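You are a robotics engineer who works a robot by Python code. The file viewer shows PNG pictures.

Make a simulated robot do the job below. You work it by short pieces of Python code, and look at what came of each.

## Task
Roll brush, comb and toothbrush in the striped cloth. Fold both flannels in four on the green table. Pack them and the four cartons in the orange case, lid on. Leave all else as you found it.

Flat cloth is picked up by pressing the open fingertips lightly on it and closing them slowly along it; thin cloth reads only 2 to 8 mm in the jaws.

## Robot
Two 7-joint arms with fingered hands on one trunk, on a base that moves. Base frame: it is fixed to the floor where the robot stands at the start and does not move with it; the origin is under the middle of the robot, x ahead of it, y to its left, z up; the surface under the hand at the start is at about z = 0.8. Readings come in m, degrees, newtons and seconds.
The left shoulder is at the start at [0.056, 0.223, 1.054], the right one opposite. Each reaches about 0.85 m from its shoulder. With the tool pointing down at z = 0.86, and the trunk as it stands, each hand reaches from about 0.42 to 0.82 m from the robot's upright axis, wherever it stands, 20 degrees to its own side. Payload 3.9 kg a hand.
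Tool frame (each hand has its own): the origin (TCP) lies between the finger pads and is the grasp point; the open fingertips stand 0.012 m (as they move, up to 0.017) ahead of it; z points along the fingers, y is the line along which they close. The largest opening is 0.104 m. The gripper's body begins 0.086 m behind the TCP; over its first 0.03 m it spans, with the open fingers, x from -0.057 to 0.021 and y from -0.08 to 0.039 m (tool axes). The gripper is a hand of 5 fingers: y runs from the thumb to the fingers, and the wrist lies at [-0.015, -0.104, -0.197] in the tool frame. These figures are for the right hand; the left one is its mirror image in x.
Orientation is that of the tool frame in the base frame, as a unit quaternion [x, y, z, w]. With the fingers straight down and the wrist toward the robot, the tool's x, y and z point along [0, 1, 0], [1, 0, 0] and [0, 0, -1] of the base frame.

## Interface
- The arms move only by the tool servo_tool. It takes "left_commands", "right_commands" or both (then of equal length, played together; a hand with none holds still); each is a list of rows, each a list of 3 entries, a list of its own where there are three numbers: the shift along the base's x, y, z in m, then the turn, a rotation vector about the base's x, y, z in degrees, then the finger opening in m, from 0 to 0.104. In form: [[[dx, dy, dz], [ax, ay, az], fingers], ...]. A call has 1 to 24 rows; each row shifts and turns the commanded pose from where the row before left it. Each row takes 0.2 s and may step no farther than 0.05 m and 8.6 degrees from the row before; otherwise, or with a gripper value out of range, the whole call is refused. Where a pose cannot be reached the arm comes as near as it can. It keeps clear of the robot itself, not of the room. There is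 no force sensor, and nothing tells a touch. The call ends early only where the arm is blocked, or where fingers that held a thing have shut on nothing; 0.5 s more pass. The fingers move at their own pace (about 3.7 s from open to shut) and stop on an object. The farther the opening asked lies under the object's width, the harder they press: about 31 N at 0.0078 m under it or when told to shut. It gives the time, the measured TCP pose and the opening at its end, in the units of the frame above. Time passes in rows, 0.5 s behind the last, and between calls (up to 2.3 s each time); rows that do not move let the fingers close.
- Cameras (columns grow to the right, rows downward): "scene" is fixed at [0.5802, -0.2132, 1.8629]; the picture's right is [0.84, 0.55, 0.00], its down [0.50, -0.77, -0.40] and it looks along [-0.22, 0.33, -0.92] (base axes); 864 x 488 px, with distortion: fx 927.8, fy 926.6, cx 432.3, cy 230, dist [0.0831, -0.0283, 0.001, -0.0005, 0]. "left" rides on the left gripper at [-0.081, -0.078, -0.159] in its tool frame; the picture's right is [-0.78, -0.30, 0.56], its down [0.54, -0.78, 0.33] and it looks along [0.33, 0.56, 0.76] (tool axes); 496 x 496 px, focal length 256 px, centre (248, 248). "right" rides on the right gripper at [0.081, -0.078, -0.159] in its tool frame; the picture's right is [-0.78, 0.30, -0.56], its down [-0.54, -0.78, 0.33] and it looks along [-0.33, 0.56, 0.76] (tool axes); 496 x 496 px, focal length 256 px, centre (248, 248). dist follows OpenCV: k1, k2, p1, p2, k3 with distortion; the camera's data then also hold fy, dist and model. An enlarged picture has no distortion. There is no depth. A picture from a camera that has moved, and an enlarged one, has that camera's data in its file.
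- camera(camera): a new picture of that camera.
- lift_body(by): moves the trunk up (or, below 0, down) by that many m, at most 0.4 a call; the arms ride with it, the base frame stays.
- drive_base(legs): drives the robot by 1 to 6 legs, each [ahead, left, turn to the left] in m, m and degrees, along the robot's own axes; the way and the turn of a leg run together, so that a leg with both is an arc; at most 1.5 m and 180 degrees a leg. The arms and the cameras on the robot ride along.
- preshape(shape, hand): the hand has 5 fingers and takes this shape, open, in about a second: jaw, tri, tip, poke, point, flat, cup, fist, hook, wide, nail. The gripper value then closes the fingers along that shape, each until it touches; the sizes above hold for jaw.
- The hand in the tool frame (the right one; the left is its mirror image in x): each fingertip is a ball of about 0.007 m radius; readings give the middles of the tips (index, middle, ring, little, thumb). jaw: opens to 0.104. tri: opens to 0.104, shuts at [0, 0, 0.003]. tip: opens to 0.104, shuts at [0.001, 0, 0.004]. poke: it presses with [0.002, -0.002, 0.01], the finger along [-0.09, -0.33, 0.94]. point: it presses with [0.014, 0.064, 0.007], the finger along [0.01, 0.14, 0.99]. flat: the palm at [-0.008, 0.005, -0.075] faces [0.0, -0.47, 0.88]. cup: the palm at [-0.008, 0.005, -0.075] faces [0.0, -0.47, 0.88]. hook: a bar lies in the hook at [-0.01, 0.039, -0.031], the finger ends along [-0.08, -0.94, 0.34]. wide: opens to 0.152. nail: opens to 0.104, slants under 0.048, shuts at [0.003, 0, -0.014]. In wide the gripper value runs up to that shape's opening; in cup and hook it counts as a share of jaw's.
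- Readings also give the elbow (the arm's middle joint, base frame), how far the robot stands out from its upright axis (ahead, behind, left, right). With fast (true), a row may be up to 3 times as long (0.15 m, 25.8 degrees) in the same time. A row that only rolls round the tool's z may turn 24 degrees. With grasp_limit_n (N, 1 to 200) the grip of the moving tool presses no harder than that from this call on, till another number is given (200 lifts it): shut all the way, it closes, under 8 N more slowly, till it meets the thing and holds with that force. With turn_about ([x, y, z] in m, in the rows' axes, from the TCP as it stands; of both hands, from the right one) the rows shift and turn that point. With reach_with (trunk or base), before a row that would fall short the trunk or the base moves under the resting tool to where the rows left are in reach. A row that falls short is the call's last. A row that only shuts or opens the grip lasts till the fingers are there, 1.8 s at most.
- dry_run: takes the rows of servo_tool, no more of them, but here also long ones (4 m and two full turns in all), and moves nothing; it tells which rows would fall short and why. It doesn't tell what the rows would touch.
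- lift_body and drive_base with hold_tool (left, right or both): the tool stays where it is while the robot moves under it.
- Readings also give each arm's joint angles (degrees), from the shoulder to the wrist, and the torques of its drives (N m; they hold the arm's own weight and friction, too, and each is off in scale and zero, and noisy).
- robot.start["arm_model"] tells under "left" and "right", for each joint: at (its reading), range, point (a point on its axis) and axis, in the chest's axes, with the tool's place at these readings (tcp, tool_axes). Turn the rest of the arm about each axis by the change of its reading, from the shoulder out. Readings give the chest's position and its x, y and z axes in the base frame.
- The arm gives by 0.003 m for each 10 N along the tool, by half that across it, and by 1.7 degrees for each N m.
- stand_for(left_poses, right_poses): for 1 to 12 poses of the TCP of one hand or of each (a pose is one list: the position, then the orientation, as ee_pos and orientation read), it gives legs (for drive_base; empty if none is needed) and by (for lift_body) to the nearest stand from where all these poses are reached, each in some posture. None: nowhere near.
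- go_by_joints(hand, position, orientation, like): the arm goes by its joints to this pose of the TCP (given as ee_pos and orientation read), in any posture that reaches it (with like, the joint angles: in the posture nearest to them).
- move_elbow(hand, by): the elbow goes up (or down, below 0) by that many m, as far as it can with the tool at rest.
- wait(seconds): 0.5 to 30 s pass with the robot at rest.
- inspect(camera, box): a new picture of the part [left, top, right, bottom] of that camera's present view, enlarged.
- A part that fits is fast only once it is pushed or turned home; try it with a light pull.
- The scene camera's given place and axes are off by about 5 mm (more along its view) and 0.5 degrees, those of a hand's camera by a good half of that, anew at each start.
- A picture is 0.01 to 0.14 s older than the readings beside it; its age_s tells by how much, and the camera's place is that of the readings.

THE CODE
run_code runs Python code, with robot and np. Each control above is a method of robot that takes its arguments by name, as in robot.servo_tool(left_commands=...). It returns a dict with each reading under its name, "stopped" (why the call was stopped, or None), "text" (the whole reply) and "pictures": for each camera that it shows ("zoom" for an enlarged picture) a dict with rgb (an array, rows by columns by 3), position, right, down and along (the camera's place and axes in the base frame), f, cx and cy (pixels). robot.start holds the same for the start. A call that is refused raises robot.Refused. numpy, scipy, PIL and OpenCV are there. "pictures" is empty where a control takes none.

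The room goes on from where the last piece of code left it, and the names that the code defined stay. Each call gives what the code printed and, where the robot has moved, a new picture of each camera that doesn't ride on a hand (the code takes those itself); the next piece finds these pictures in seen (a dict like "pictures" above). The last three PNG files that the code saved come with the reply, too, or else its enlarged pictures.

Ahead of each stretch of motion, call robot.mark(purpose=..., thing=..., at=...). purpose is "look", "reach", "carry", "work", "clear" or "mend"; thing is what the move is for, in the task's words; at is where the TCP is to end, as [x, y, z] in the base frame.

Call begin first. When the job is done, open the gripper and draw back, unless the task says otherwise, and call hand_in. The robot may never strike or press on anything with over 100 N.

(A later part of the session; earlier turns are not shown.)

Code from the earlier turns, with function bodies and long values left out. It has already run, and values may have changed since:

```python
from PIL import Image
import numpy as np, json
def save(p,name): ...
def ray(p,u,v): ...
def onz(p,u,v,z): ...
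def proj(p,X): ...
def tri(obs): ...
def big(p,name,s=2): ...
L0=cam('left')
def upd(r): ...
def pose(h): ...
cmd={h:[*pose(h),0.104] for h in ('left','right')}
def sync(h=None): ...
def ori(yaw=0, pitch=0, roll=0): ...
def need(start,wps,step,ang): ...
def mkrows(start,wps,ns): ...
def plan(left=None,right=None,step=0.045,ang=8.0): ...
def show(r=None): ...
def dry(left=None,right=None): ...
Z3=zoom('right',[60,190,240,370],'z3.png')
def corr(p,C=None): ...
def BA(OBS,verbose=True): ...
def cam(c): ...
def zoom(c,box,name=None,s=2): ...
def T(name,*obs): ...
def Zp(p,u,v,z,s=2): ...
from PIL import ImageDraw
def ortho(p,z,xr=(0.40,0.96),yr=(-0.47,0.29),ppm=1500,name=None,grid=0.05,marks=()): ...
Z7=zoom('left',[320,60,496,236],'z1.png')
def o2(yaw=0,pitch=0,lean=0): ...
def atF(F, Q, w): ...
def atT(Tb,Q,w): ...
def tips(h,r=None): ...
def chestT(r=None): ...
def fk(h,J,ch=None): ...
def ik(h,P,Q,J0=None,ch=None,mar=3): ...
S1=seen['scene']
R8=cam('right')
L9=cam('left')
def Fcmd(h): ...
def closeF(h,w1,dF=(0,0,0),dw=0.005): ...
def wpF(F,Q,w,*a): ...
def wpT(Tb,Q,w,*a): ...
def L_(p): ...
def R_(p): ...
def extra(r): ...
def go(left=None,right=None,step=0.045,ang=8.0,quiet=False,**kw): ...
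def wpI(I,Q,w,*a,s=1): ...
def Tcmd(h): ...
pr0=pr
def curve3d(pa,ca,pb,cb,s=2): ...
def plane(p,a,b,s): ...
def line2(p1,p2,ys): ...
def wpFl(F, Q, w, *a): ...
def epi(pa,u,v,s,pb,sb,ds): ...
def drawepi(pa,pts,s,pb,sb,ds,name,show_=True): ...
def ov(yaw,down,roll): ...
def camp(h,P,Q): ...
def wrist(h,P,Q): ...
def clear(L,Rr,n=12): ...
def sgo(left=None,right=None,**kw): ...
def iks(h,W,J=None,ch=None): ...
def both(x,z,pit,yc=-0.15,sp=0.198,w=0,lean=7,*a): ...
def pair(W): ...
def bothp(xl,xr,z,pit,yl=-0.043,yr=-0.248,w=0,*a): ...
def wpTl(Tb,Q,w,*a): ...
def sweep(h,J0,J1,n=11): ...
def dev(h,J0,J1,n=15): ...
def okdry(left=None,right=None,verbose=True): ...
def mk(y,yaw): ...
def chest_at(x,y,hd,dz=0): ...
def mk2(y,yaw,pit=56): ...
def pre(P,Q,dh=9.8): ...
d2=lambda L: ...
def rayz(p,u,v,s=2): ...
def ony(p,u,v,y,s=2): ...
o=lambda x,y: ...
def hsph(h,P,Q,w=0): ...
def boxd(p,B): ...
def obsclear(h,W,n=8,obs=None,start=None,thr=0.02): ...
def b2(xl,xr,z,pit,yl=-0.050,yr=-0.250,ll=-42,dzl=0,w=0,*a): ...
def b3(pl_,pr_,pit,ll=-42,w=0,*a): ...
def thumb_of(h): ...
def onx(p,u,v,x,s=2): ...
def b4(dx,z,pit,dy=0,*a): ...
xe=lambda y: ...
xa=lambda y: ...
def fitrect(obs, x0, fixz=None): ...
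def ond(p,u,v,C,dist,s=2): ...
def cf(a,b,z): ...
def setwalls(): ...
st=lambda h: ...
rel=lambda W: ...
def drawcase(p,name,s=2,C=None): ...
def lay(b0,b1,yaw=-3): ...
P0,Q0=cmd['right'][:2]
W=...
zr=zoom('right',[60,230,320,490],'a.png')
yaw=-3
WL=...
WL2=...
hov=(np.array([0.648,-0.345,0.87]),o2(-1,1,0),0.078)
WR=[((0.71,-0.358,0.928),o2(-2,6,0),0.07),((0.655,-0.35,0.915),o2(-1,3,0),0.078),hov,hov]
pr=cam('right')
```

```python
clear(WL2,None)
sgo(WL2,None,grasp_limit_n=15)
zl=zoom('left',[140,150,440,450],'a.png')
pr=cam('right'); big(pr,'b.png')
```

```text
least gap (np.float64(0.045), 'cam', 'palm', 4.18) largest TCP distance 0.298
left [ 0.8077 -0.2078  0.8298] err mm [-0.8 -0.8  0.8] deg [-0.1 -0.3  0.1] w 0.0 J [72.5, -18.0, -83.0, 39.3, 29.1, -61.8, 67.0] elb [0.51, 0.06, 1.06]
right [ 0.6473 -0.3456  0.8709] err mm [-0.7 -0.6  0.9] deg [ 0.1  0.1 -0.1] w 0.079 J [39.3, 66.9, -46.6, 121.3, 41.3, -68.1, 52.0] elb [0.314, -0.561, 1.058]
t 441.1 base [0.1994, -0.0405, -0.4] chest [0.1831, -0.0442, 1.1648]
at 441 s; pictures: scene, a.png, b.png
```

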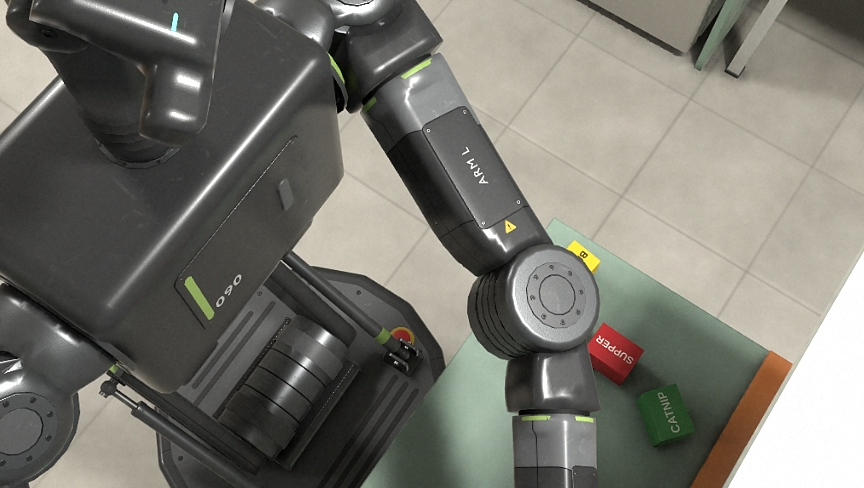

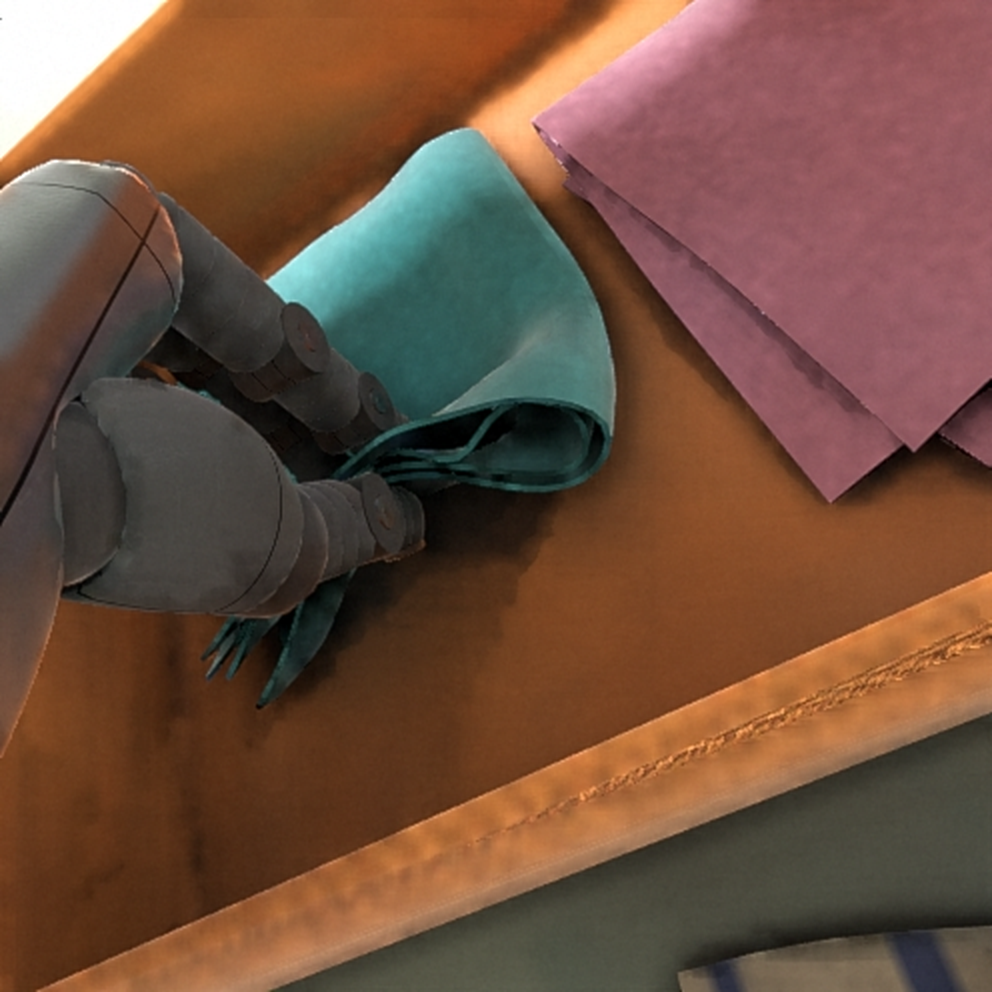

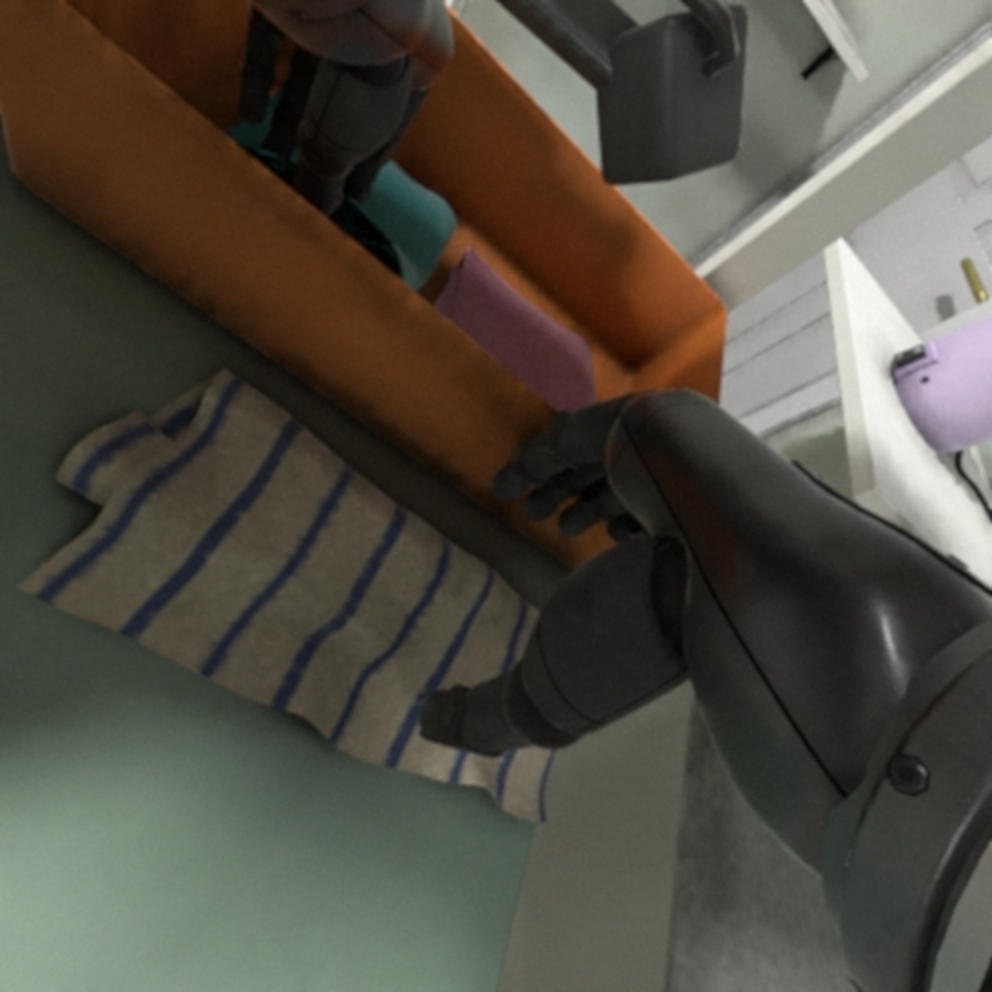

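```python
P0,Q0=cmd['left'][:2]
W=[(P0+[0.001,0,0.001],Q0,0.05,0.045,9),(P0+[0.001,0,0.04],Q0,0.054,0.015),(P0+[-0.003,0.02,0.10],o2(-6,12,0),0.06,0.03)]
obsclear('left',W,thr=0.02); clear(W,None)
robot.mark(purpose='clear',thing='teal flannel',at=[float(v) for v in W[-1][0]])
sgo(W,None,grasp_limit_n=15)
zl=zoom('left',[190,210,476,496],'a.png')
I=ortho(zl,0.81,(0.72,0.93),(-0.34,-0.11),4000,'b.png',0.02)
```

```text
left {'table': (0.0176, 't_t', np.float64(1.0)), 'nearwall': (0.0081, 'thenar', np.float64(0.14))}
least gap (np.float64(0.047), 'cam', 'palm', 0.09) largest TCP distance 0.231
left [ 0.8046 -0.1871  0.9298] err mm [-0.9 -0.1  0.8] deg [-0.1 -0.4  0.1] w 0.0595 J [81.9, -6.6, -85.6, 63.7, 31.4, -70.9, 72.5] elb [0.54, 0.123, 1.104]
right [ 0.6472 -0.3454  0.871 ] err mm [-0.8 -0.4  1. ] deg [ 0.1  0.1 -0.1] w 0.079 J [39.3, 67.0, -46.6, 121.3, 41.4, -68.0, 52.0] elb [0.314, -0.561, 1.058]
t 445.3 base [0.1994, -0.0405, -0.4] chest [0.1831, -0.0435, 1.1645]
at 445 s; pictures: scene, a.png, b.png
```

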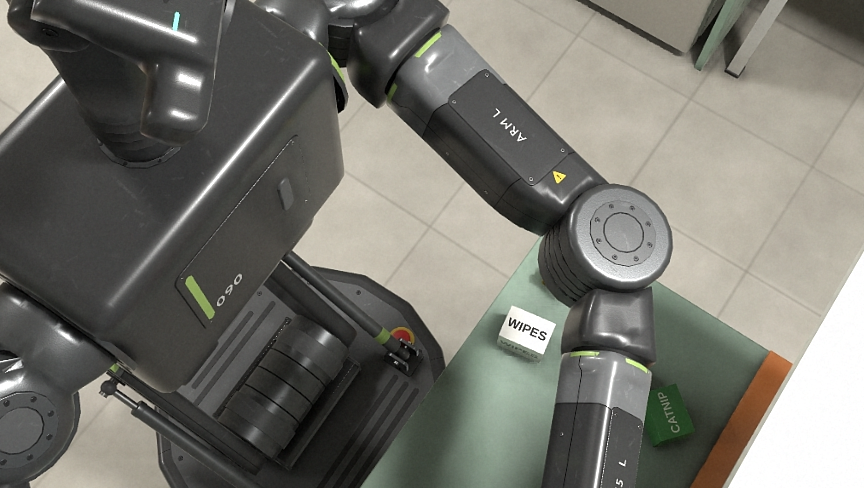

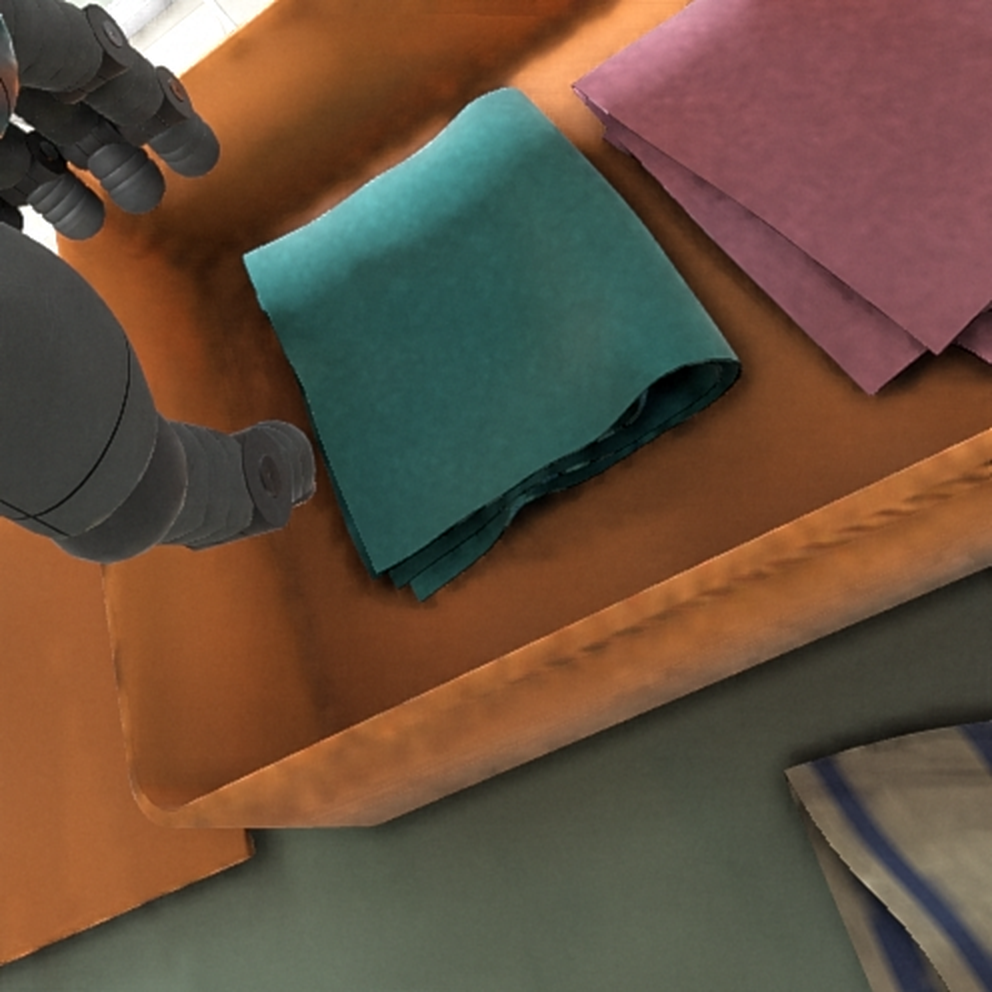

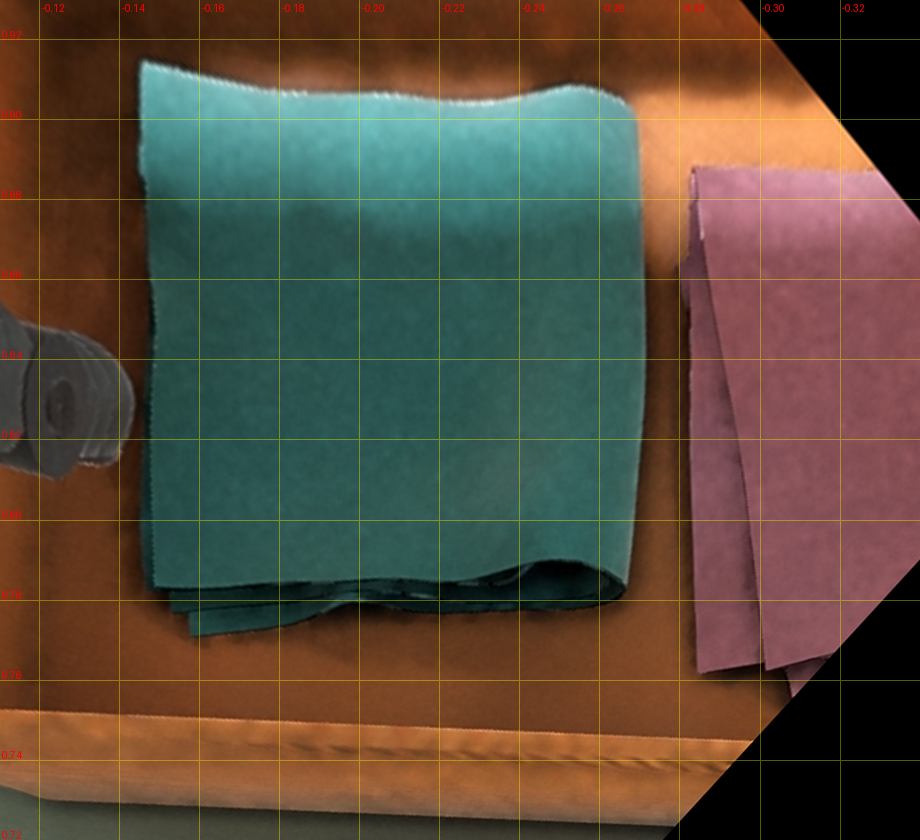

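```python
names=[k for k,v in list(globals().items()) if isinstance(v,dict) and 'rgb' in v]
print(len(names),names)
th=[]
for k in names:
    im=Image.fromarray(globals()[k]['rgb']); im.thumbnail((330,330)); d=ImageDraw.Draw(im); d.text((3,3),k,fill=(255,0,0)); th.append(im)
n=6; I=Image.new('RGB',(330*n,330*((len(th)+n-1)//n)))
for i,im in enumerate(th): I.paste(im,(330*(i%n),330*(i//n)))
I.save('a.png'); print(I.size)
import os; print([f for f in os.listdir('.') if f.endswith('.png')])
```

```text
48 ['p', 'S0', 'L0', 'R0', 'L1', 'R1', 'Z1', 'Z2', 'Z3', 'Z4', 'Z5', 'Z6', 'R3', 'R4', 'L4', 'R5', 'Z7', 'R6', 'R7', 'ps', 'S1', 'pl', 'R8', 'R9', 'L9', 'Ra', 'La', 'Rb', 'Lb', 'Za', 'Zb', 'Zc', 'Zd', 'Ze', 'pr', 'zl', 'zr', 'zs', 'pr0', 'pl_s1', 'pr_s1', 'zt_s1', 'zl2', 'zs2', 'zl0', 'zl_t1', 'zl3', 'zr2']
(1980, 2640)
['e2.png', 'r.png', 't.png', 'l2.png', 'a.png', 'c.png', 's.png', 's2.png', 'z3.png', 'z1.png', 'o1.png', 'd.png', 'l0.png', 'l.png', 'e.png', 'ab.png', 'zr.png', 'left.png', 'o2.png', 'z2.png', 'zl.png', 'o.png', 'b.png', 'right.png']
at 445 s; pictures: none, as the robot has not moved
```

View a.png

```text
The path a.png is not an absolute path, it should start with `/`. Maybe you meant /a.png?
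```

```python
print(os.getcwd())
I.crop((0,0,1980,1320)).save('sheet1.png'); I.crop((0,1320,1980,2640)).save('sheet2.png')
```

```text
/workdir/runs/start0
at 445 s; pictures: sheet1.png, sheet2.png
```

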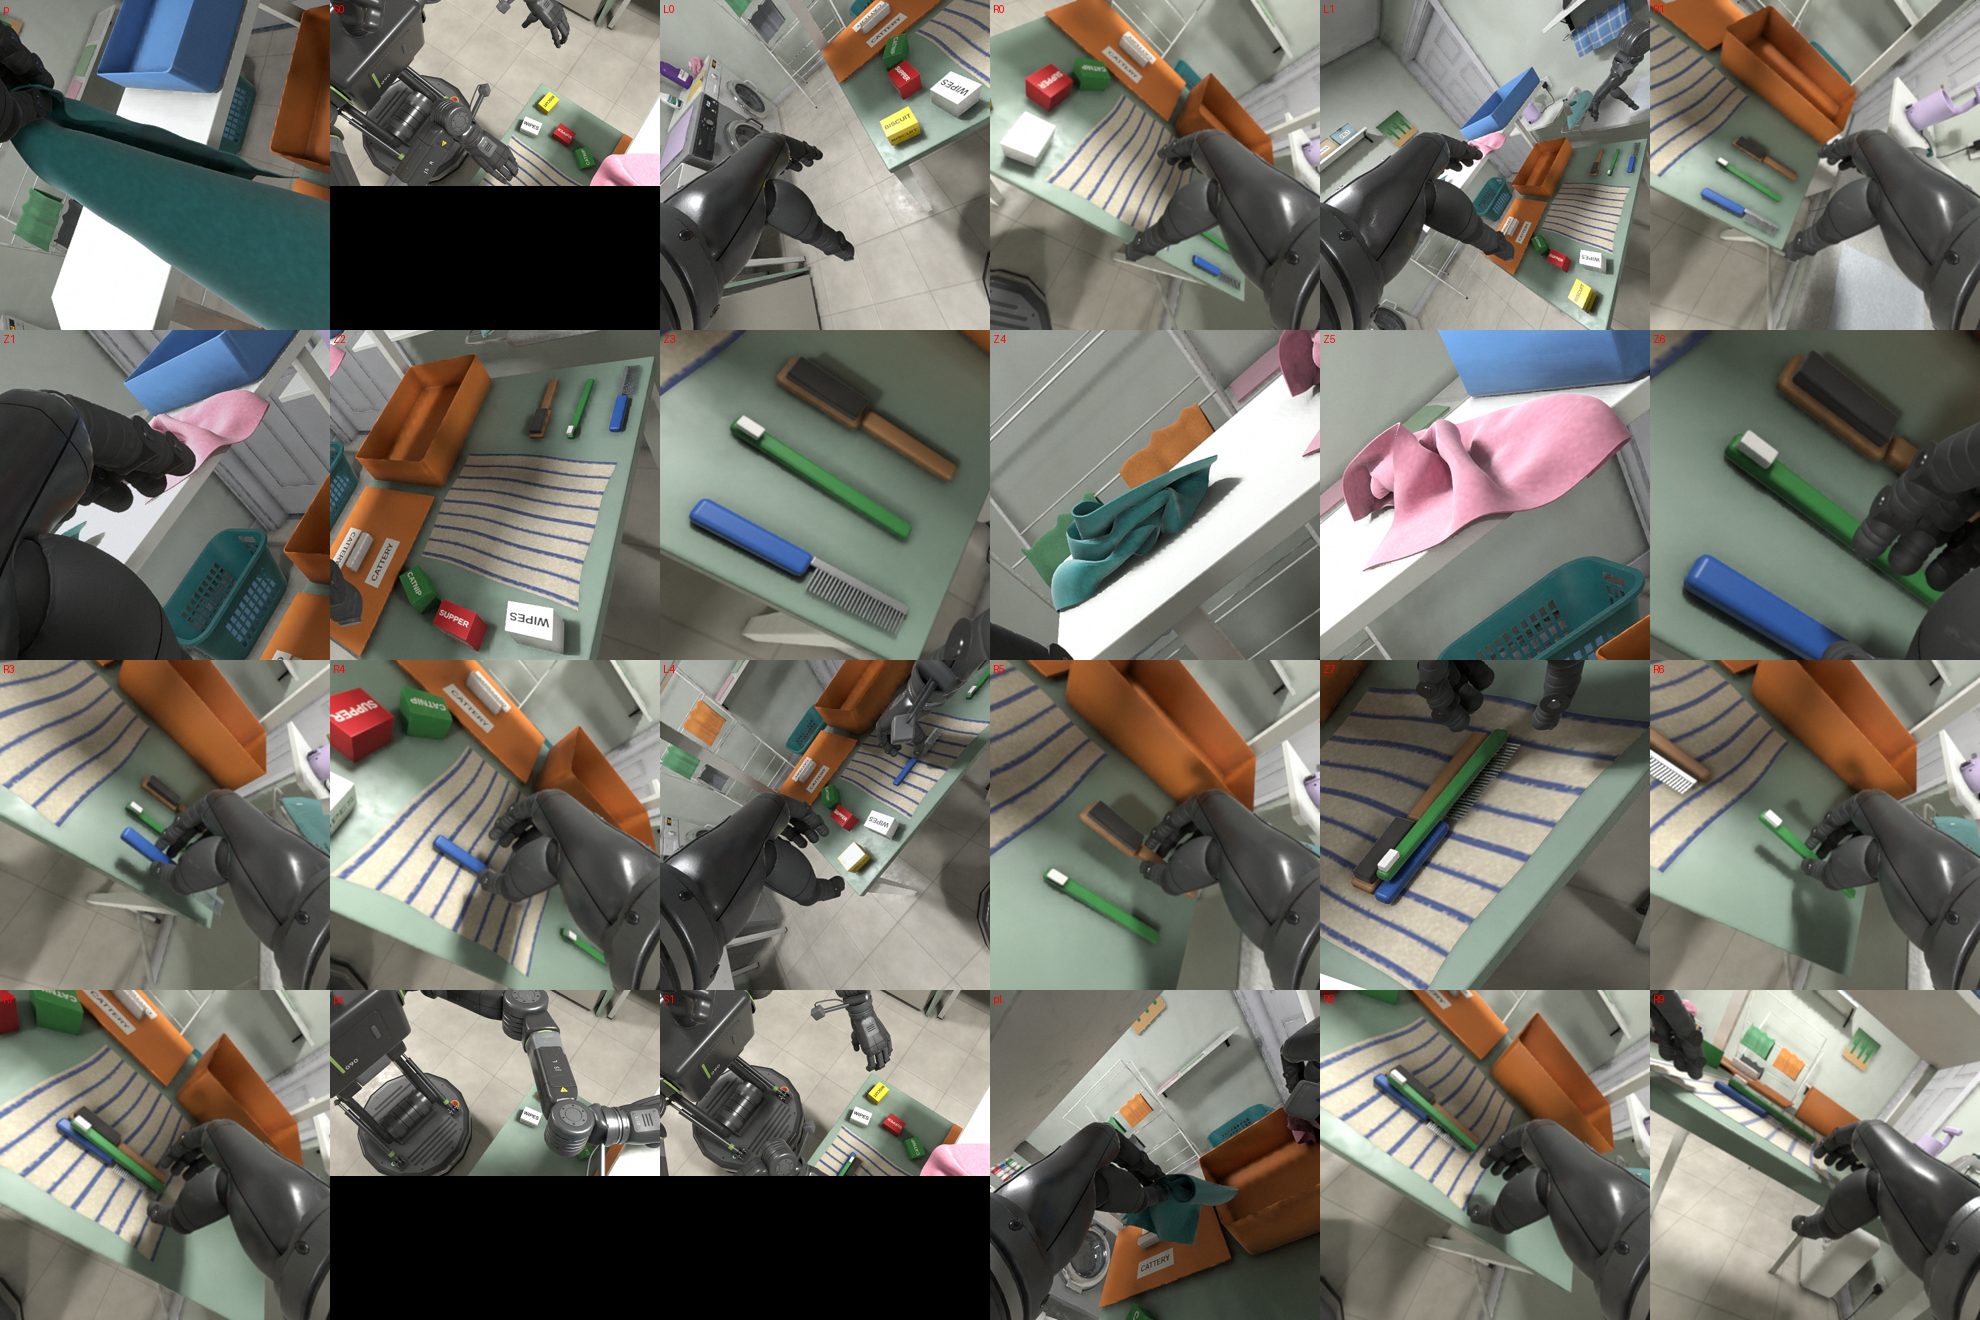

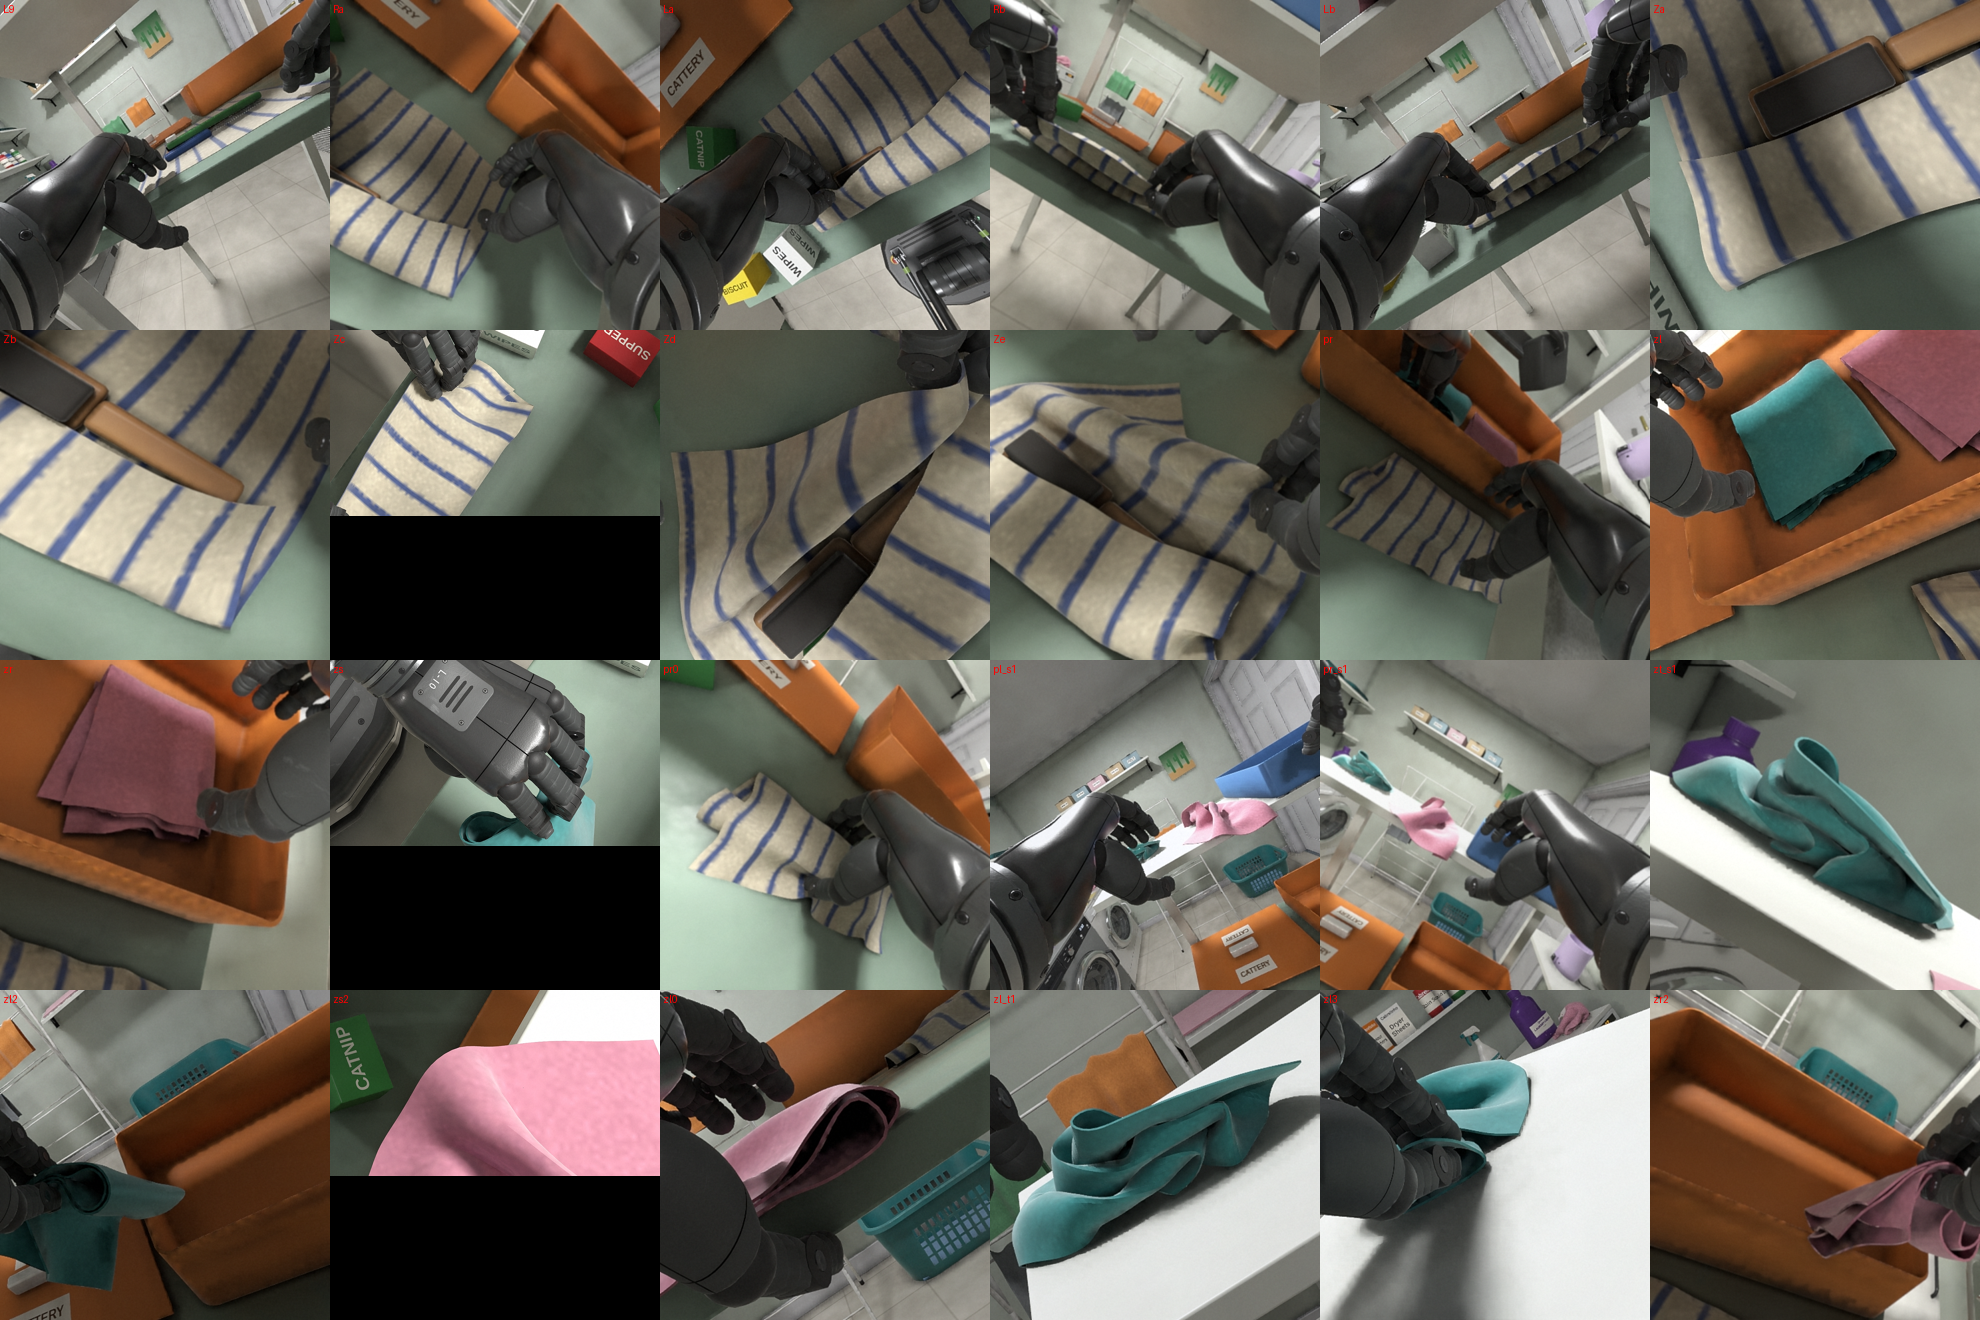

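```python
I1=ortho(Z3,0.806,(0.44,0.68),(-0.45,-0.24),4000,None,0.02)
I2=ortho(R8,0.812,(0.44,0.68),(-0.22,0.06),3500,None,0.02)
I=Image.new('RGB',(I1.width+I2.width,max(I1.height,I2.height))); I.paste(I1,(0,0)); I.paste(I2,(I1.width,0)); I.save('a.png')
zr=zoom('right',[0,160,300,460])
ortho(zr,0.81,(0.56,0.74),(-0.48,-0.18),4500,'b.png',0.02)
a=Image.fromarray(Z7['rgb']).resize((992,992),Image.LANCZOS);b_=Image.fromarray(pr0['rgb']).resize((992,992),Image.LANCZOS);I=Image.new('RGB',(1984,992));I.paste(a,(0,0));I.paste(b_,(992,0));I.save('c.png')
```

```text
at 445 s; pictures: a.png, b.png, c.png
```

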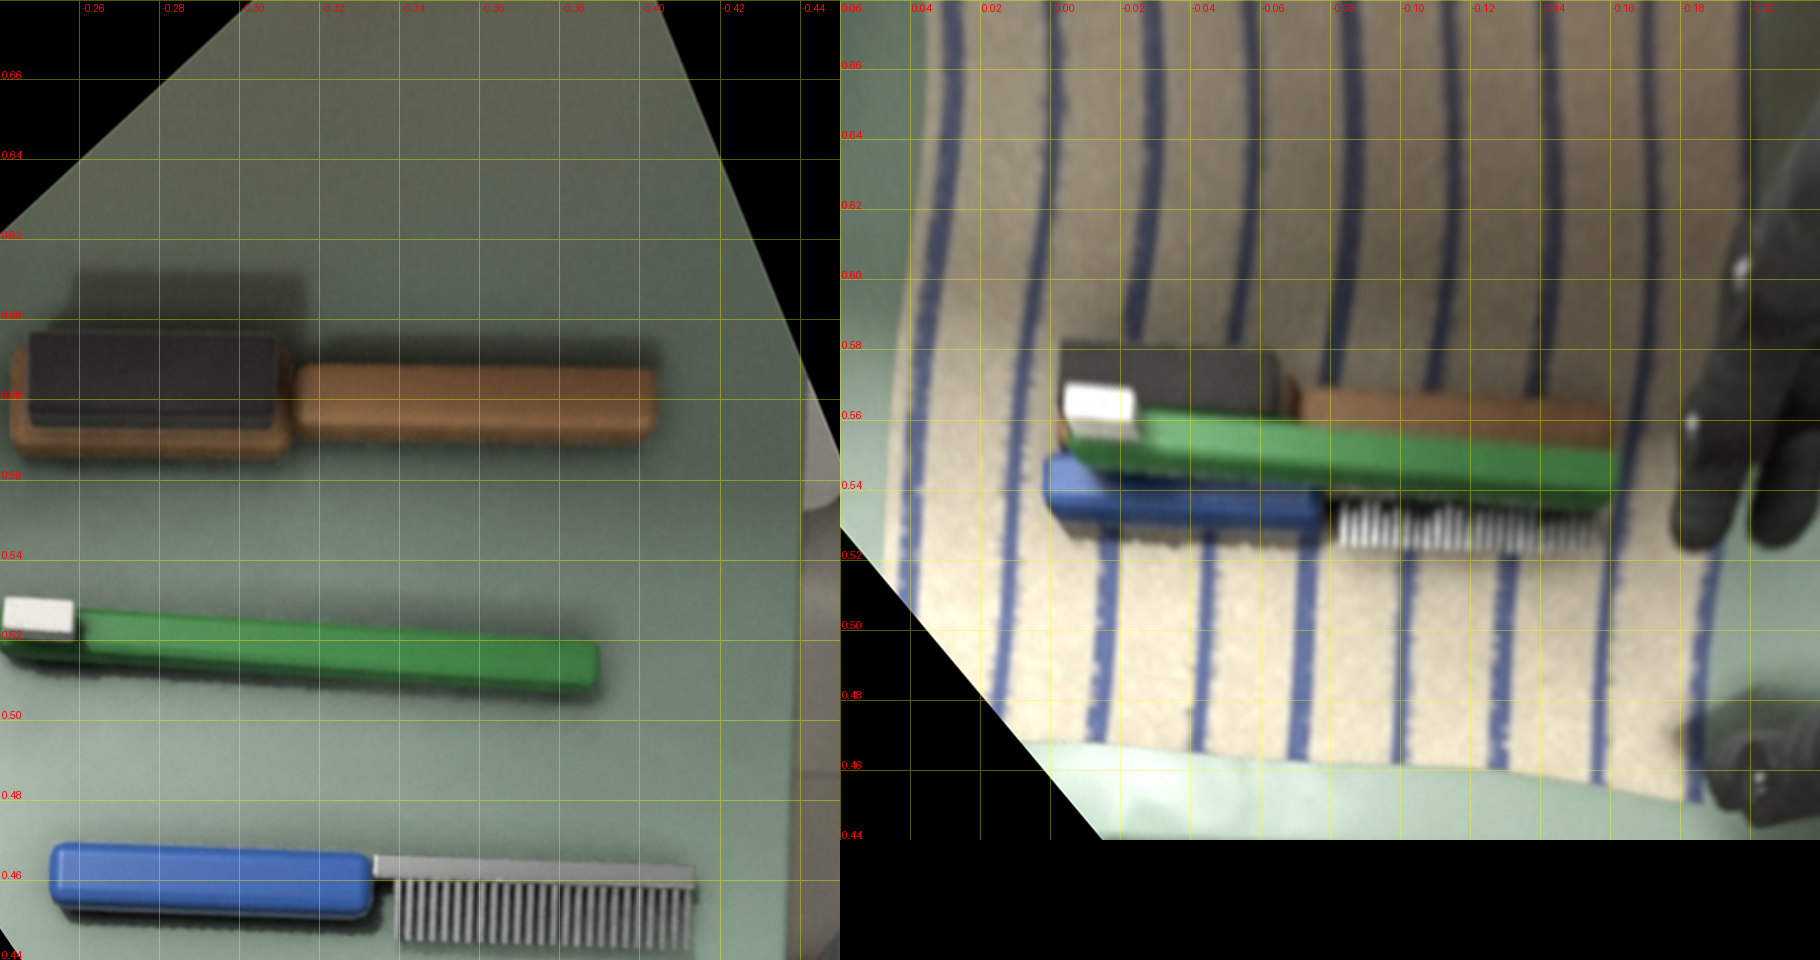

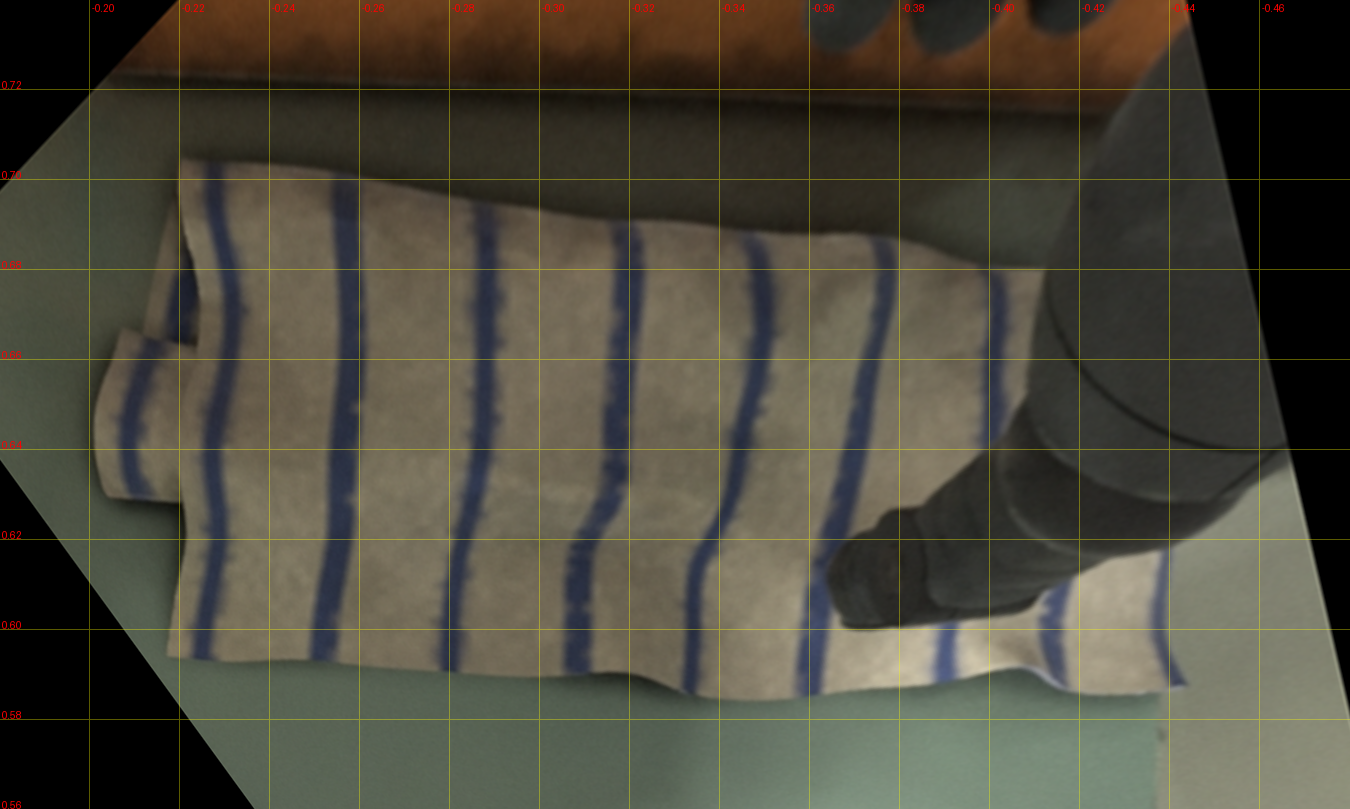

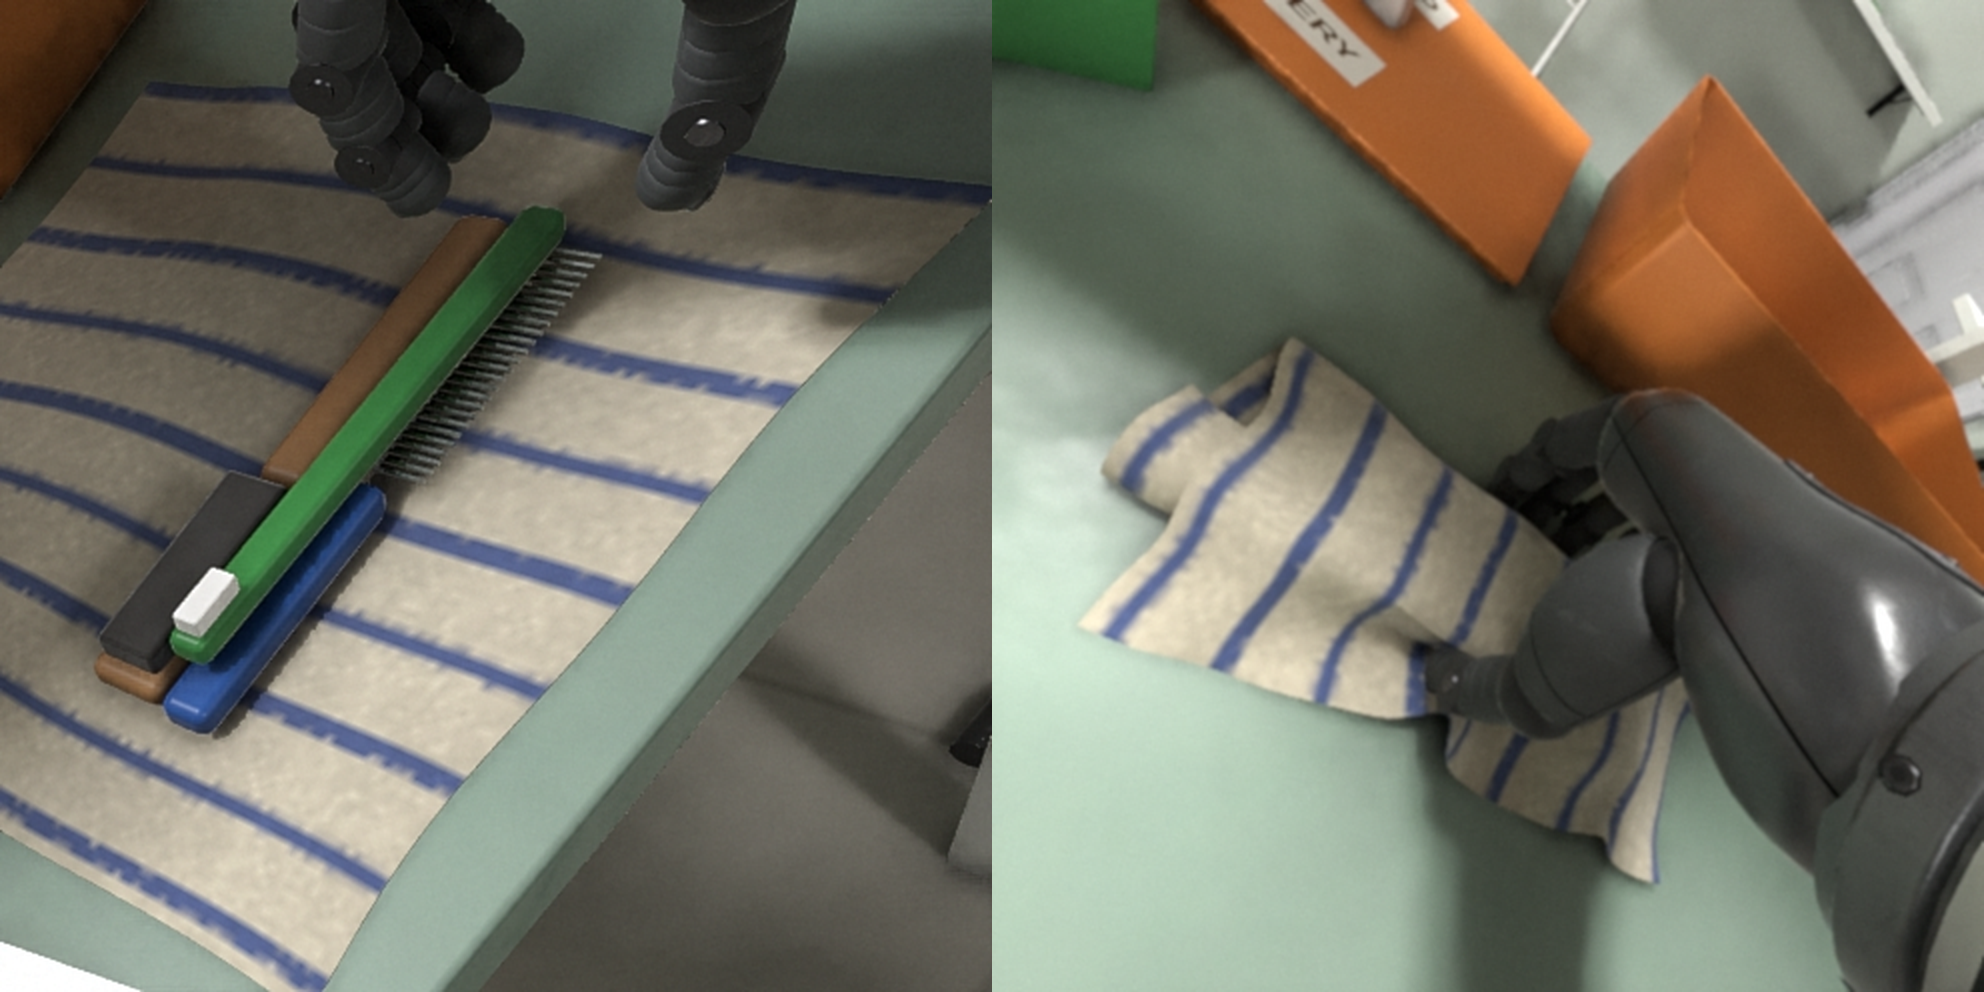

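```python
def crop(p,box,s): 
    im=Image.fromarray(p['rgb']).crop(box); return im.resize((int(im.width*s),int(im.height*s)),Image.LANCZOS)
a=crop(Z7,(30,260,200,380),6); b_=crop(L9,(230,170,350,260),8)
I=Image.new('RGB',(a.width+b_.width,720)); I.paste(a,(0,0)); I.paste(b_,(a.width,0)); I.save('a.png')
print(corr(Z7)['position'],corr(L9)['position'])
ortho(S1,0.842,(0.44,0.76),(0.03,0.28),3200,'b.png',0.02)
ortho(L0,0.842,(0.44,0.76),(0.03,0.28),3200,'c.png',0.02); print(corr(L0)['position'])
```

```text
[0.3345 0.1469 1.1828] [ 0.2838 -0.033   0.8703]
[0.3171 0.2404 1.1249]
at 445 s; pictures: a.png, b.png, c.png
```

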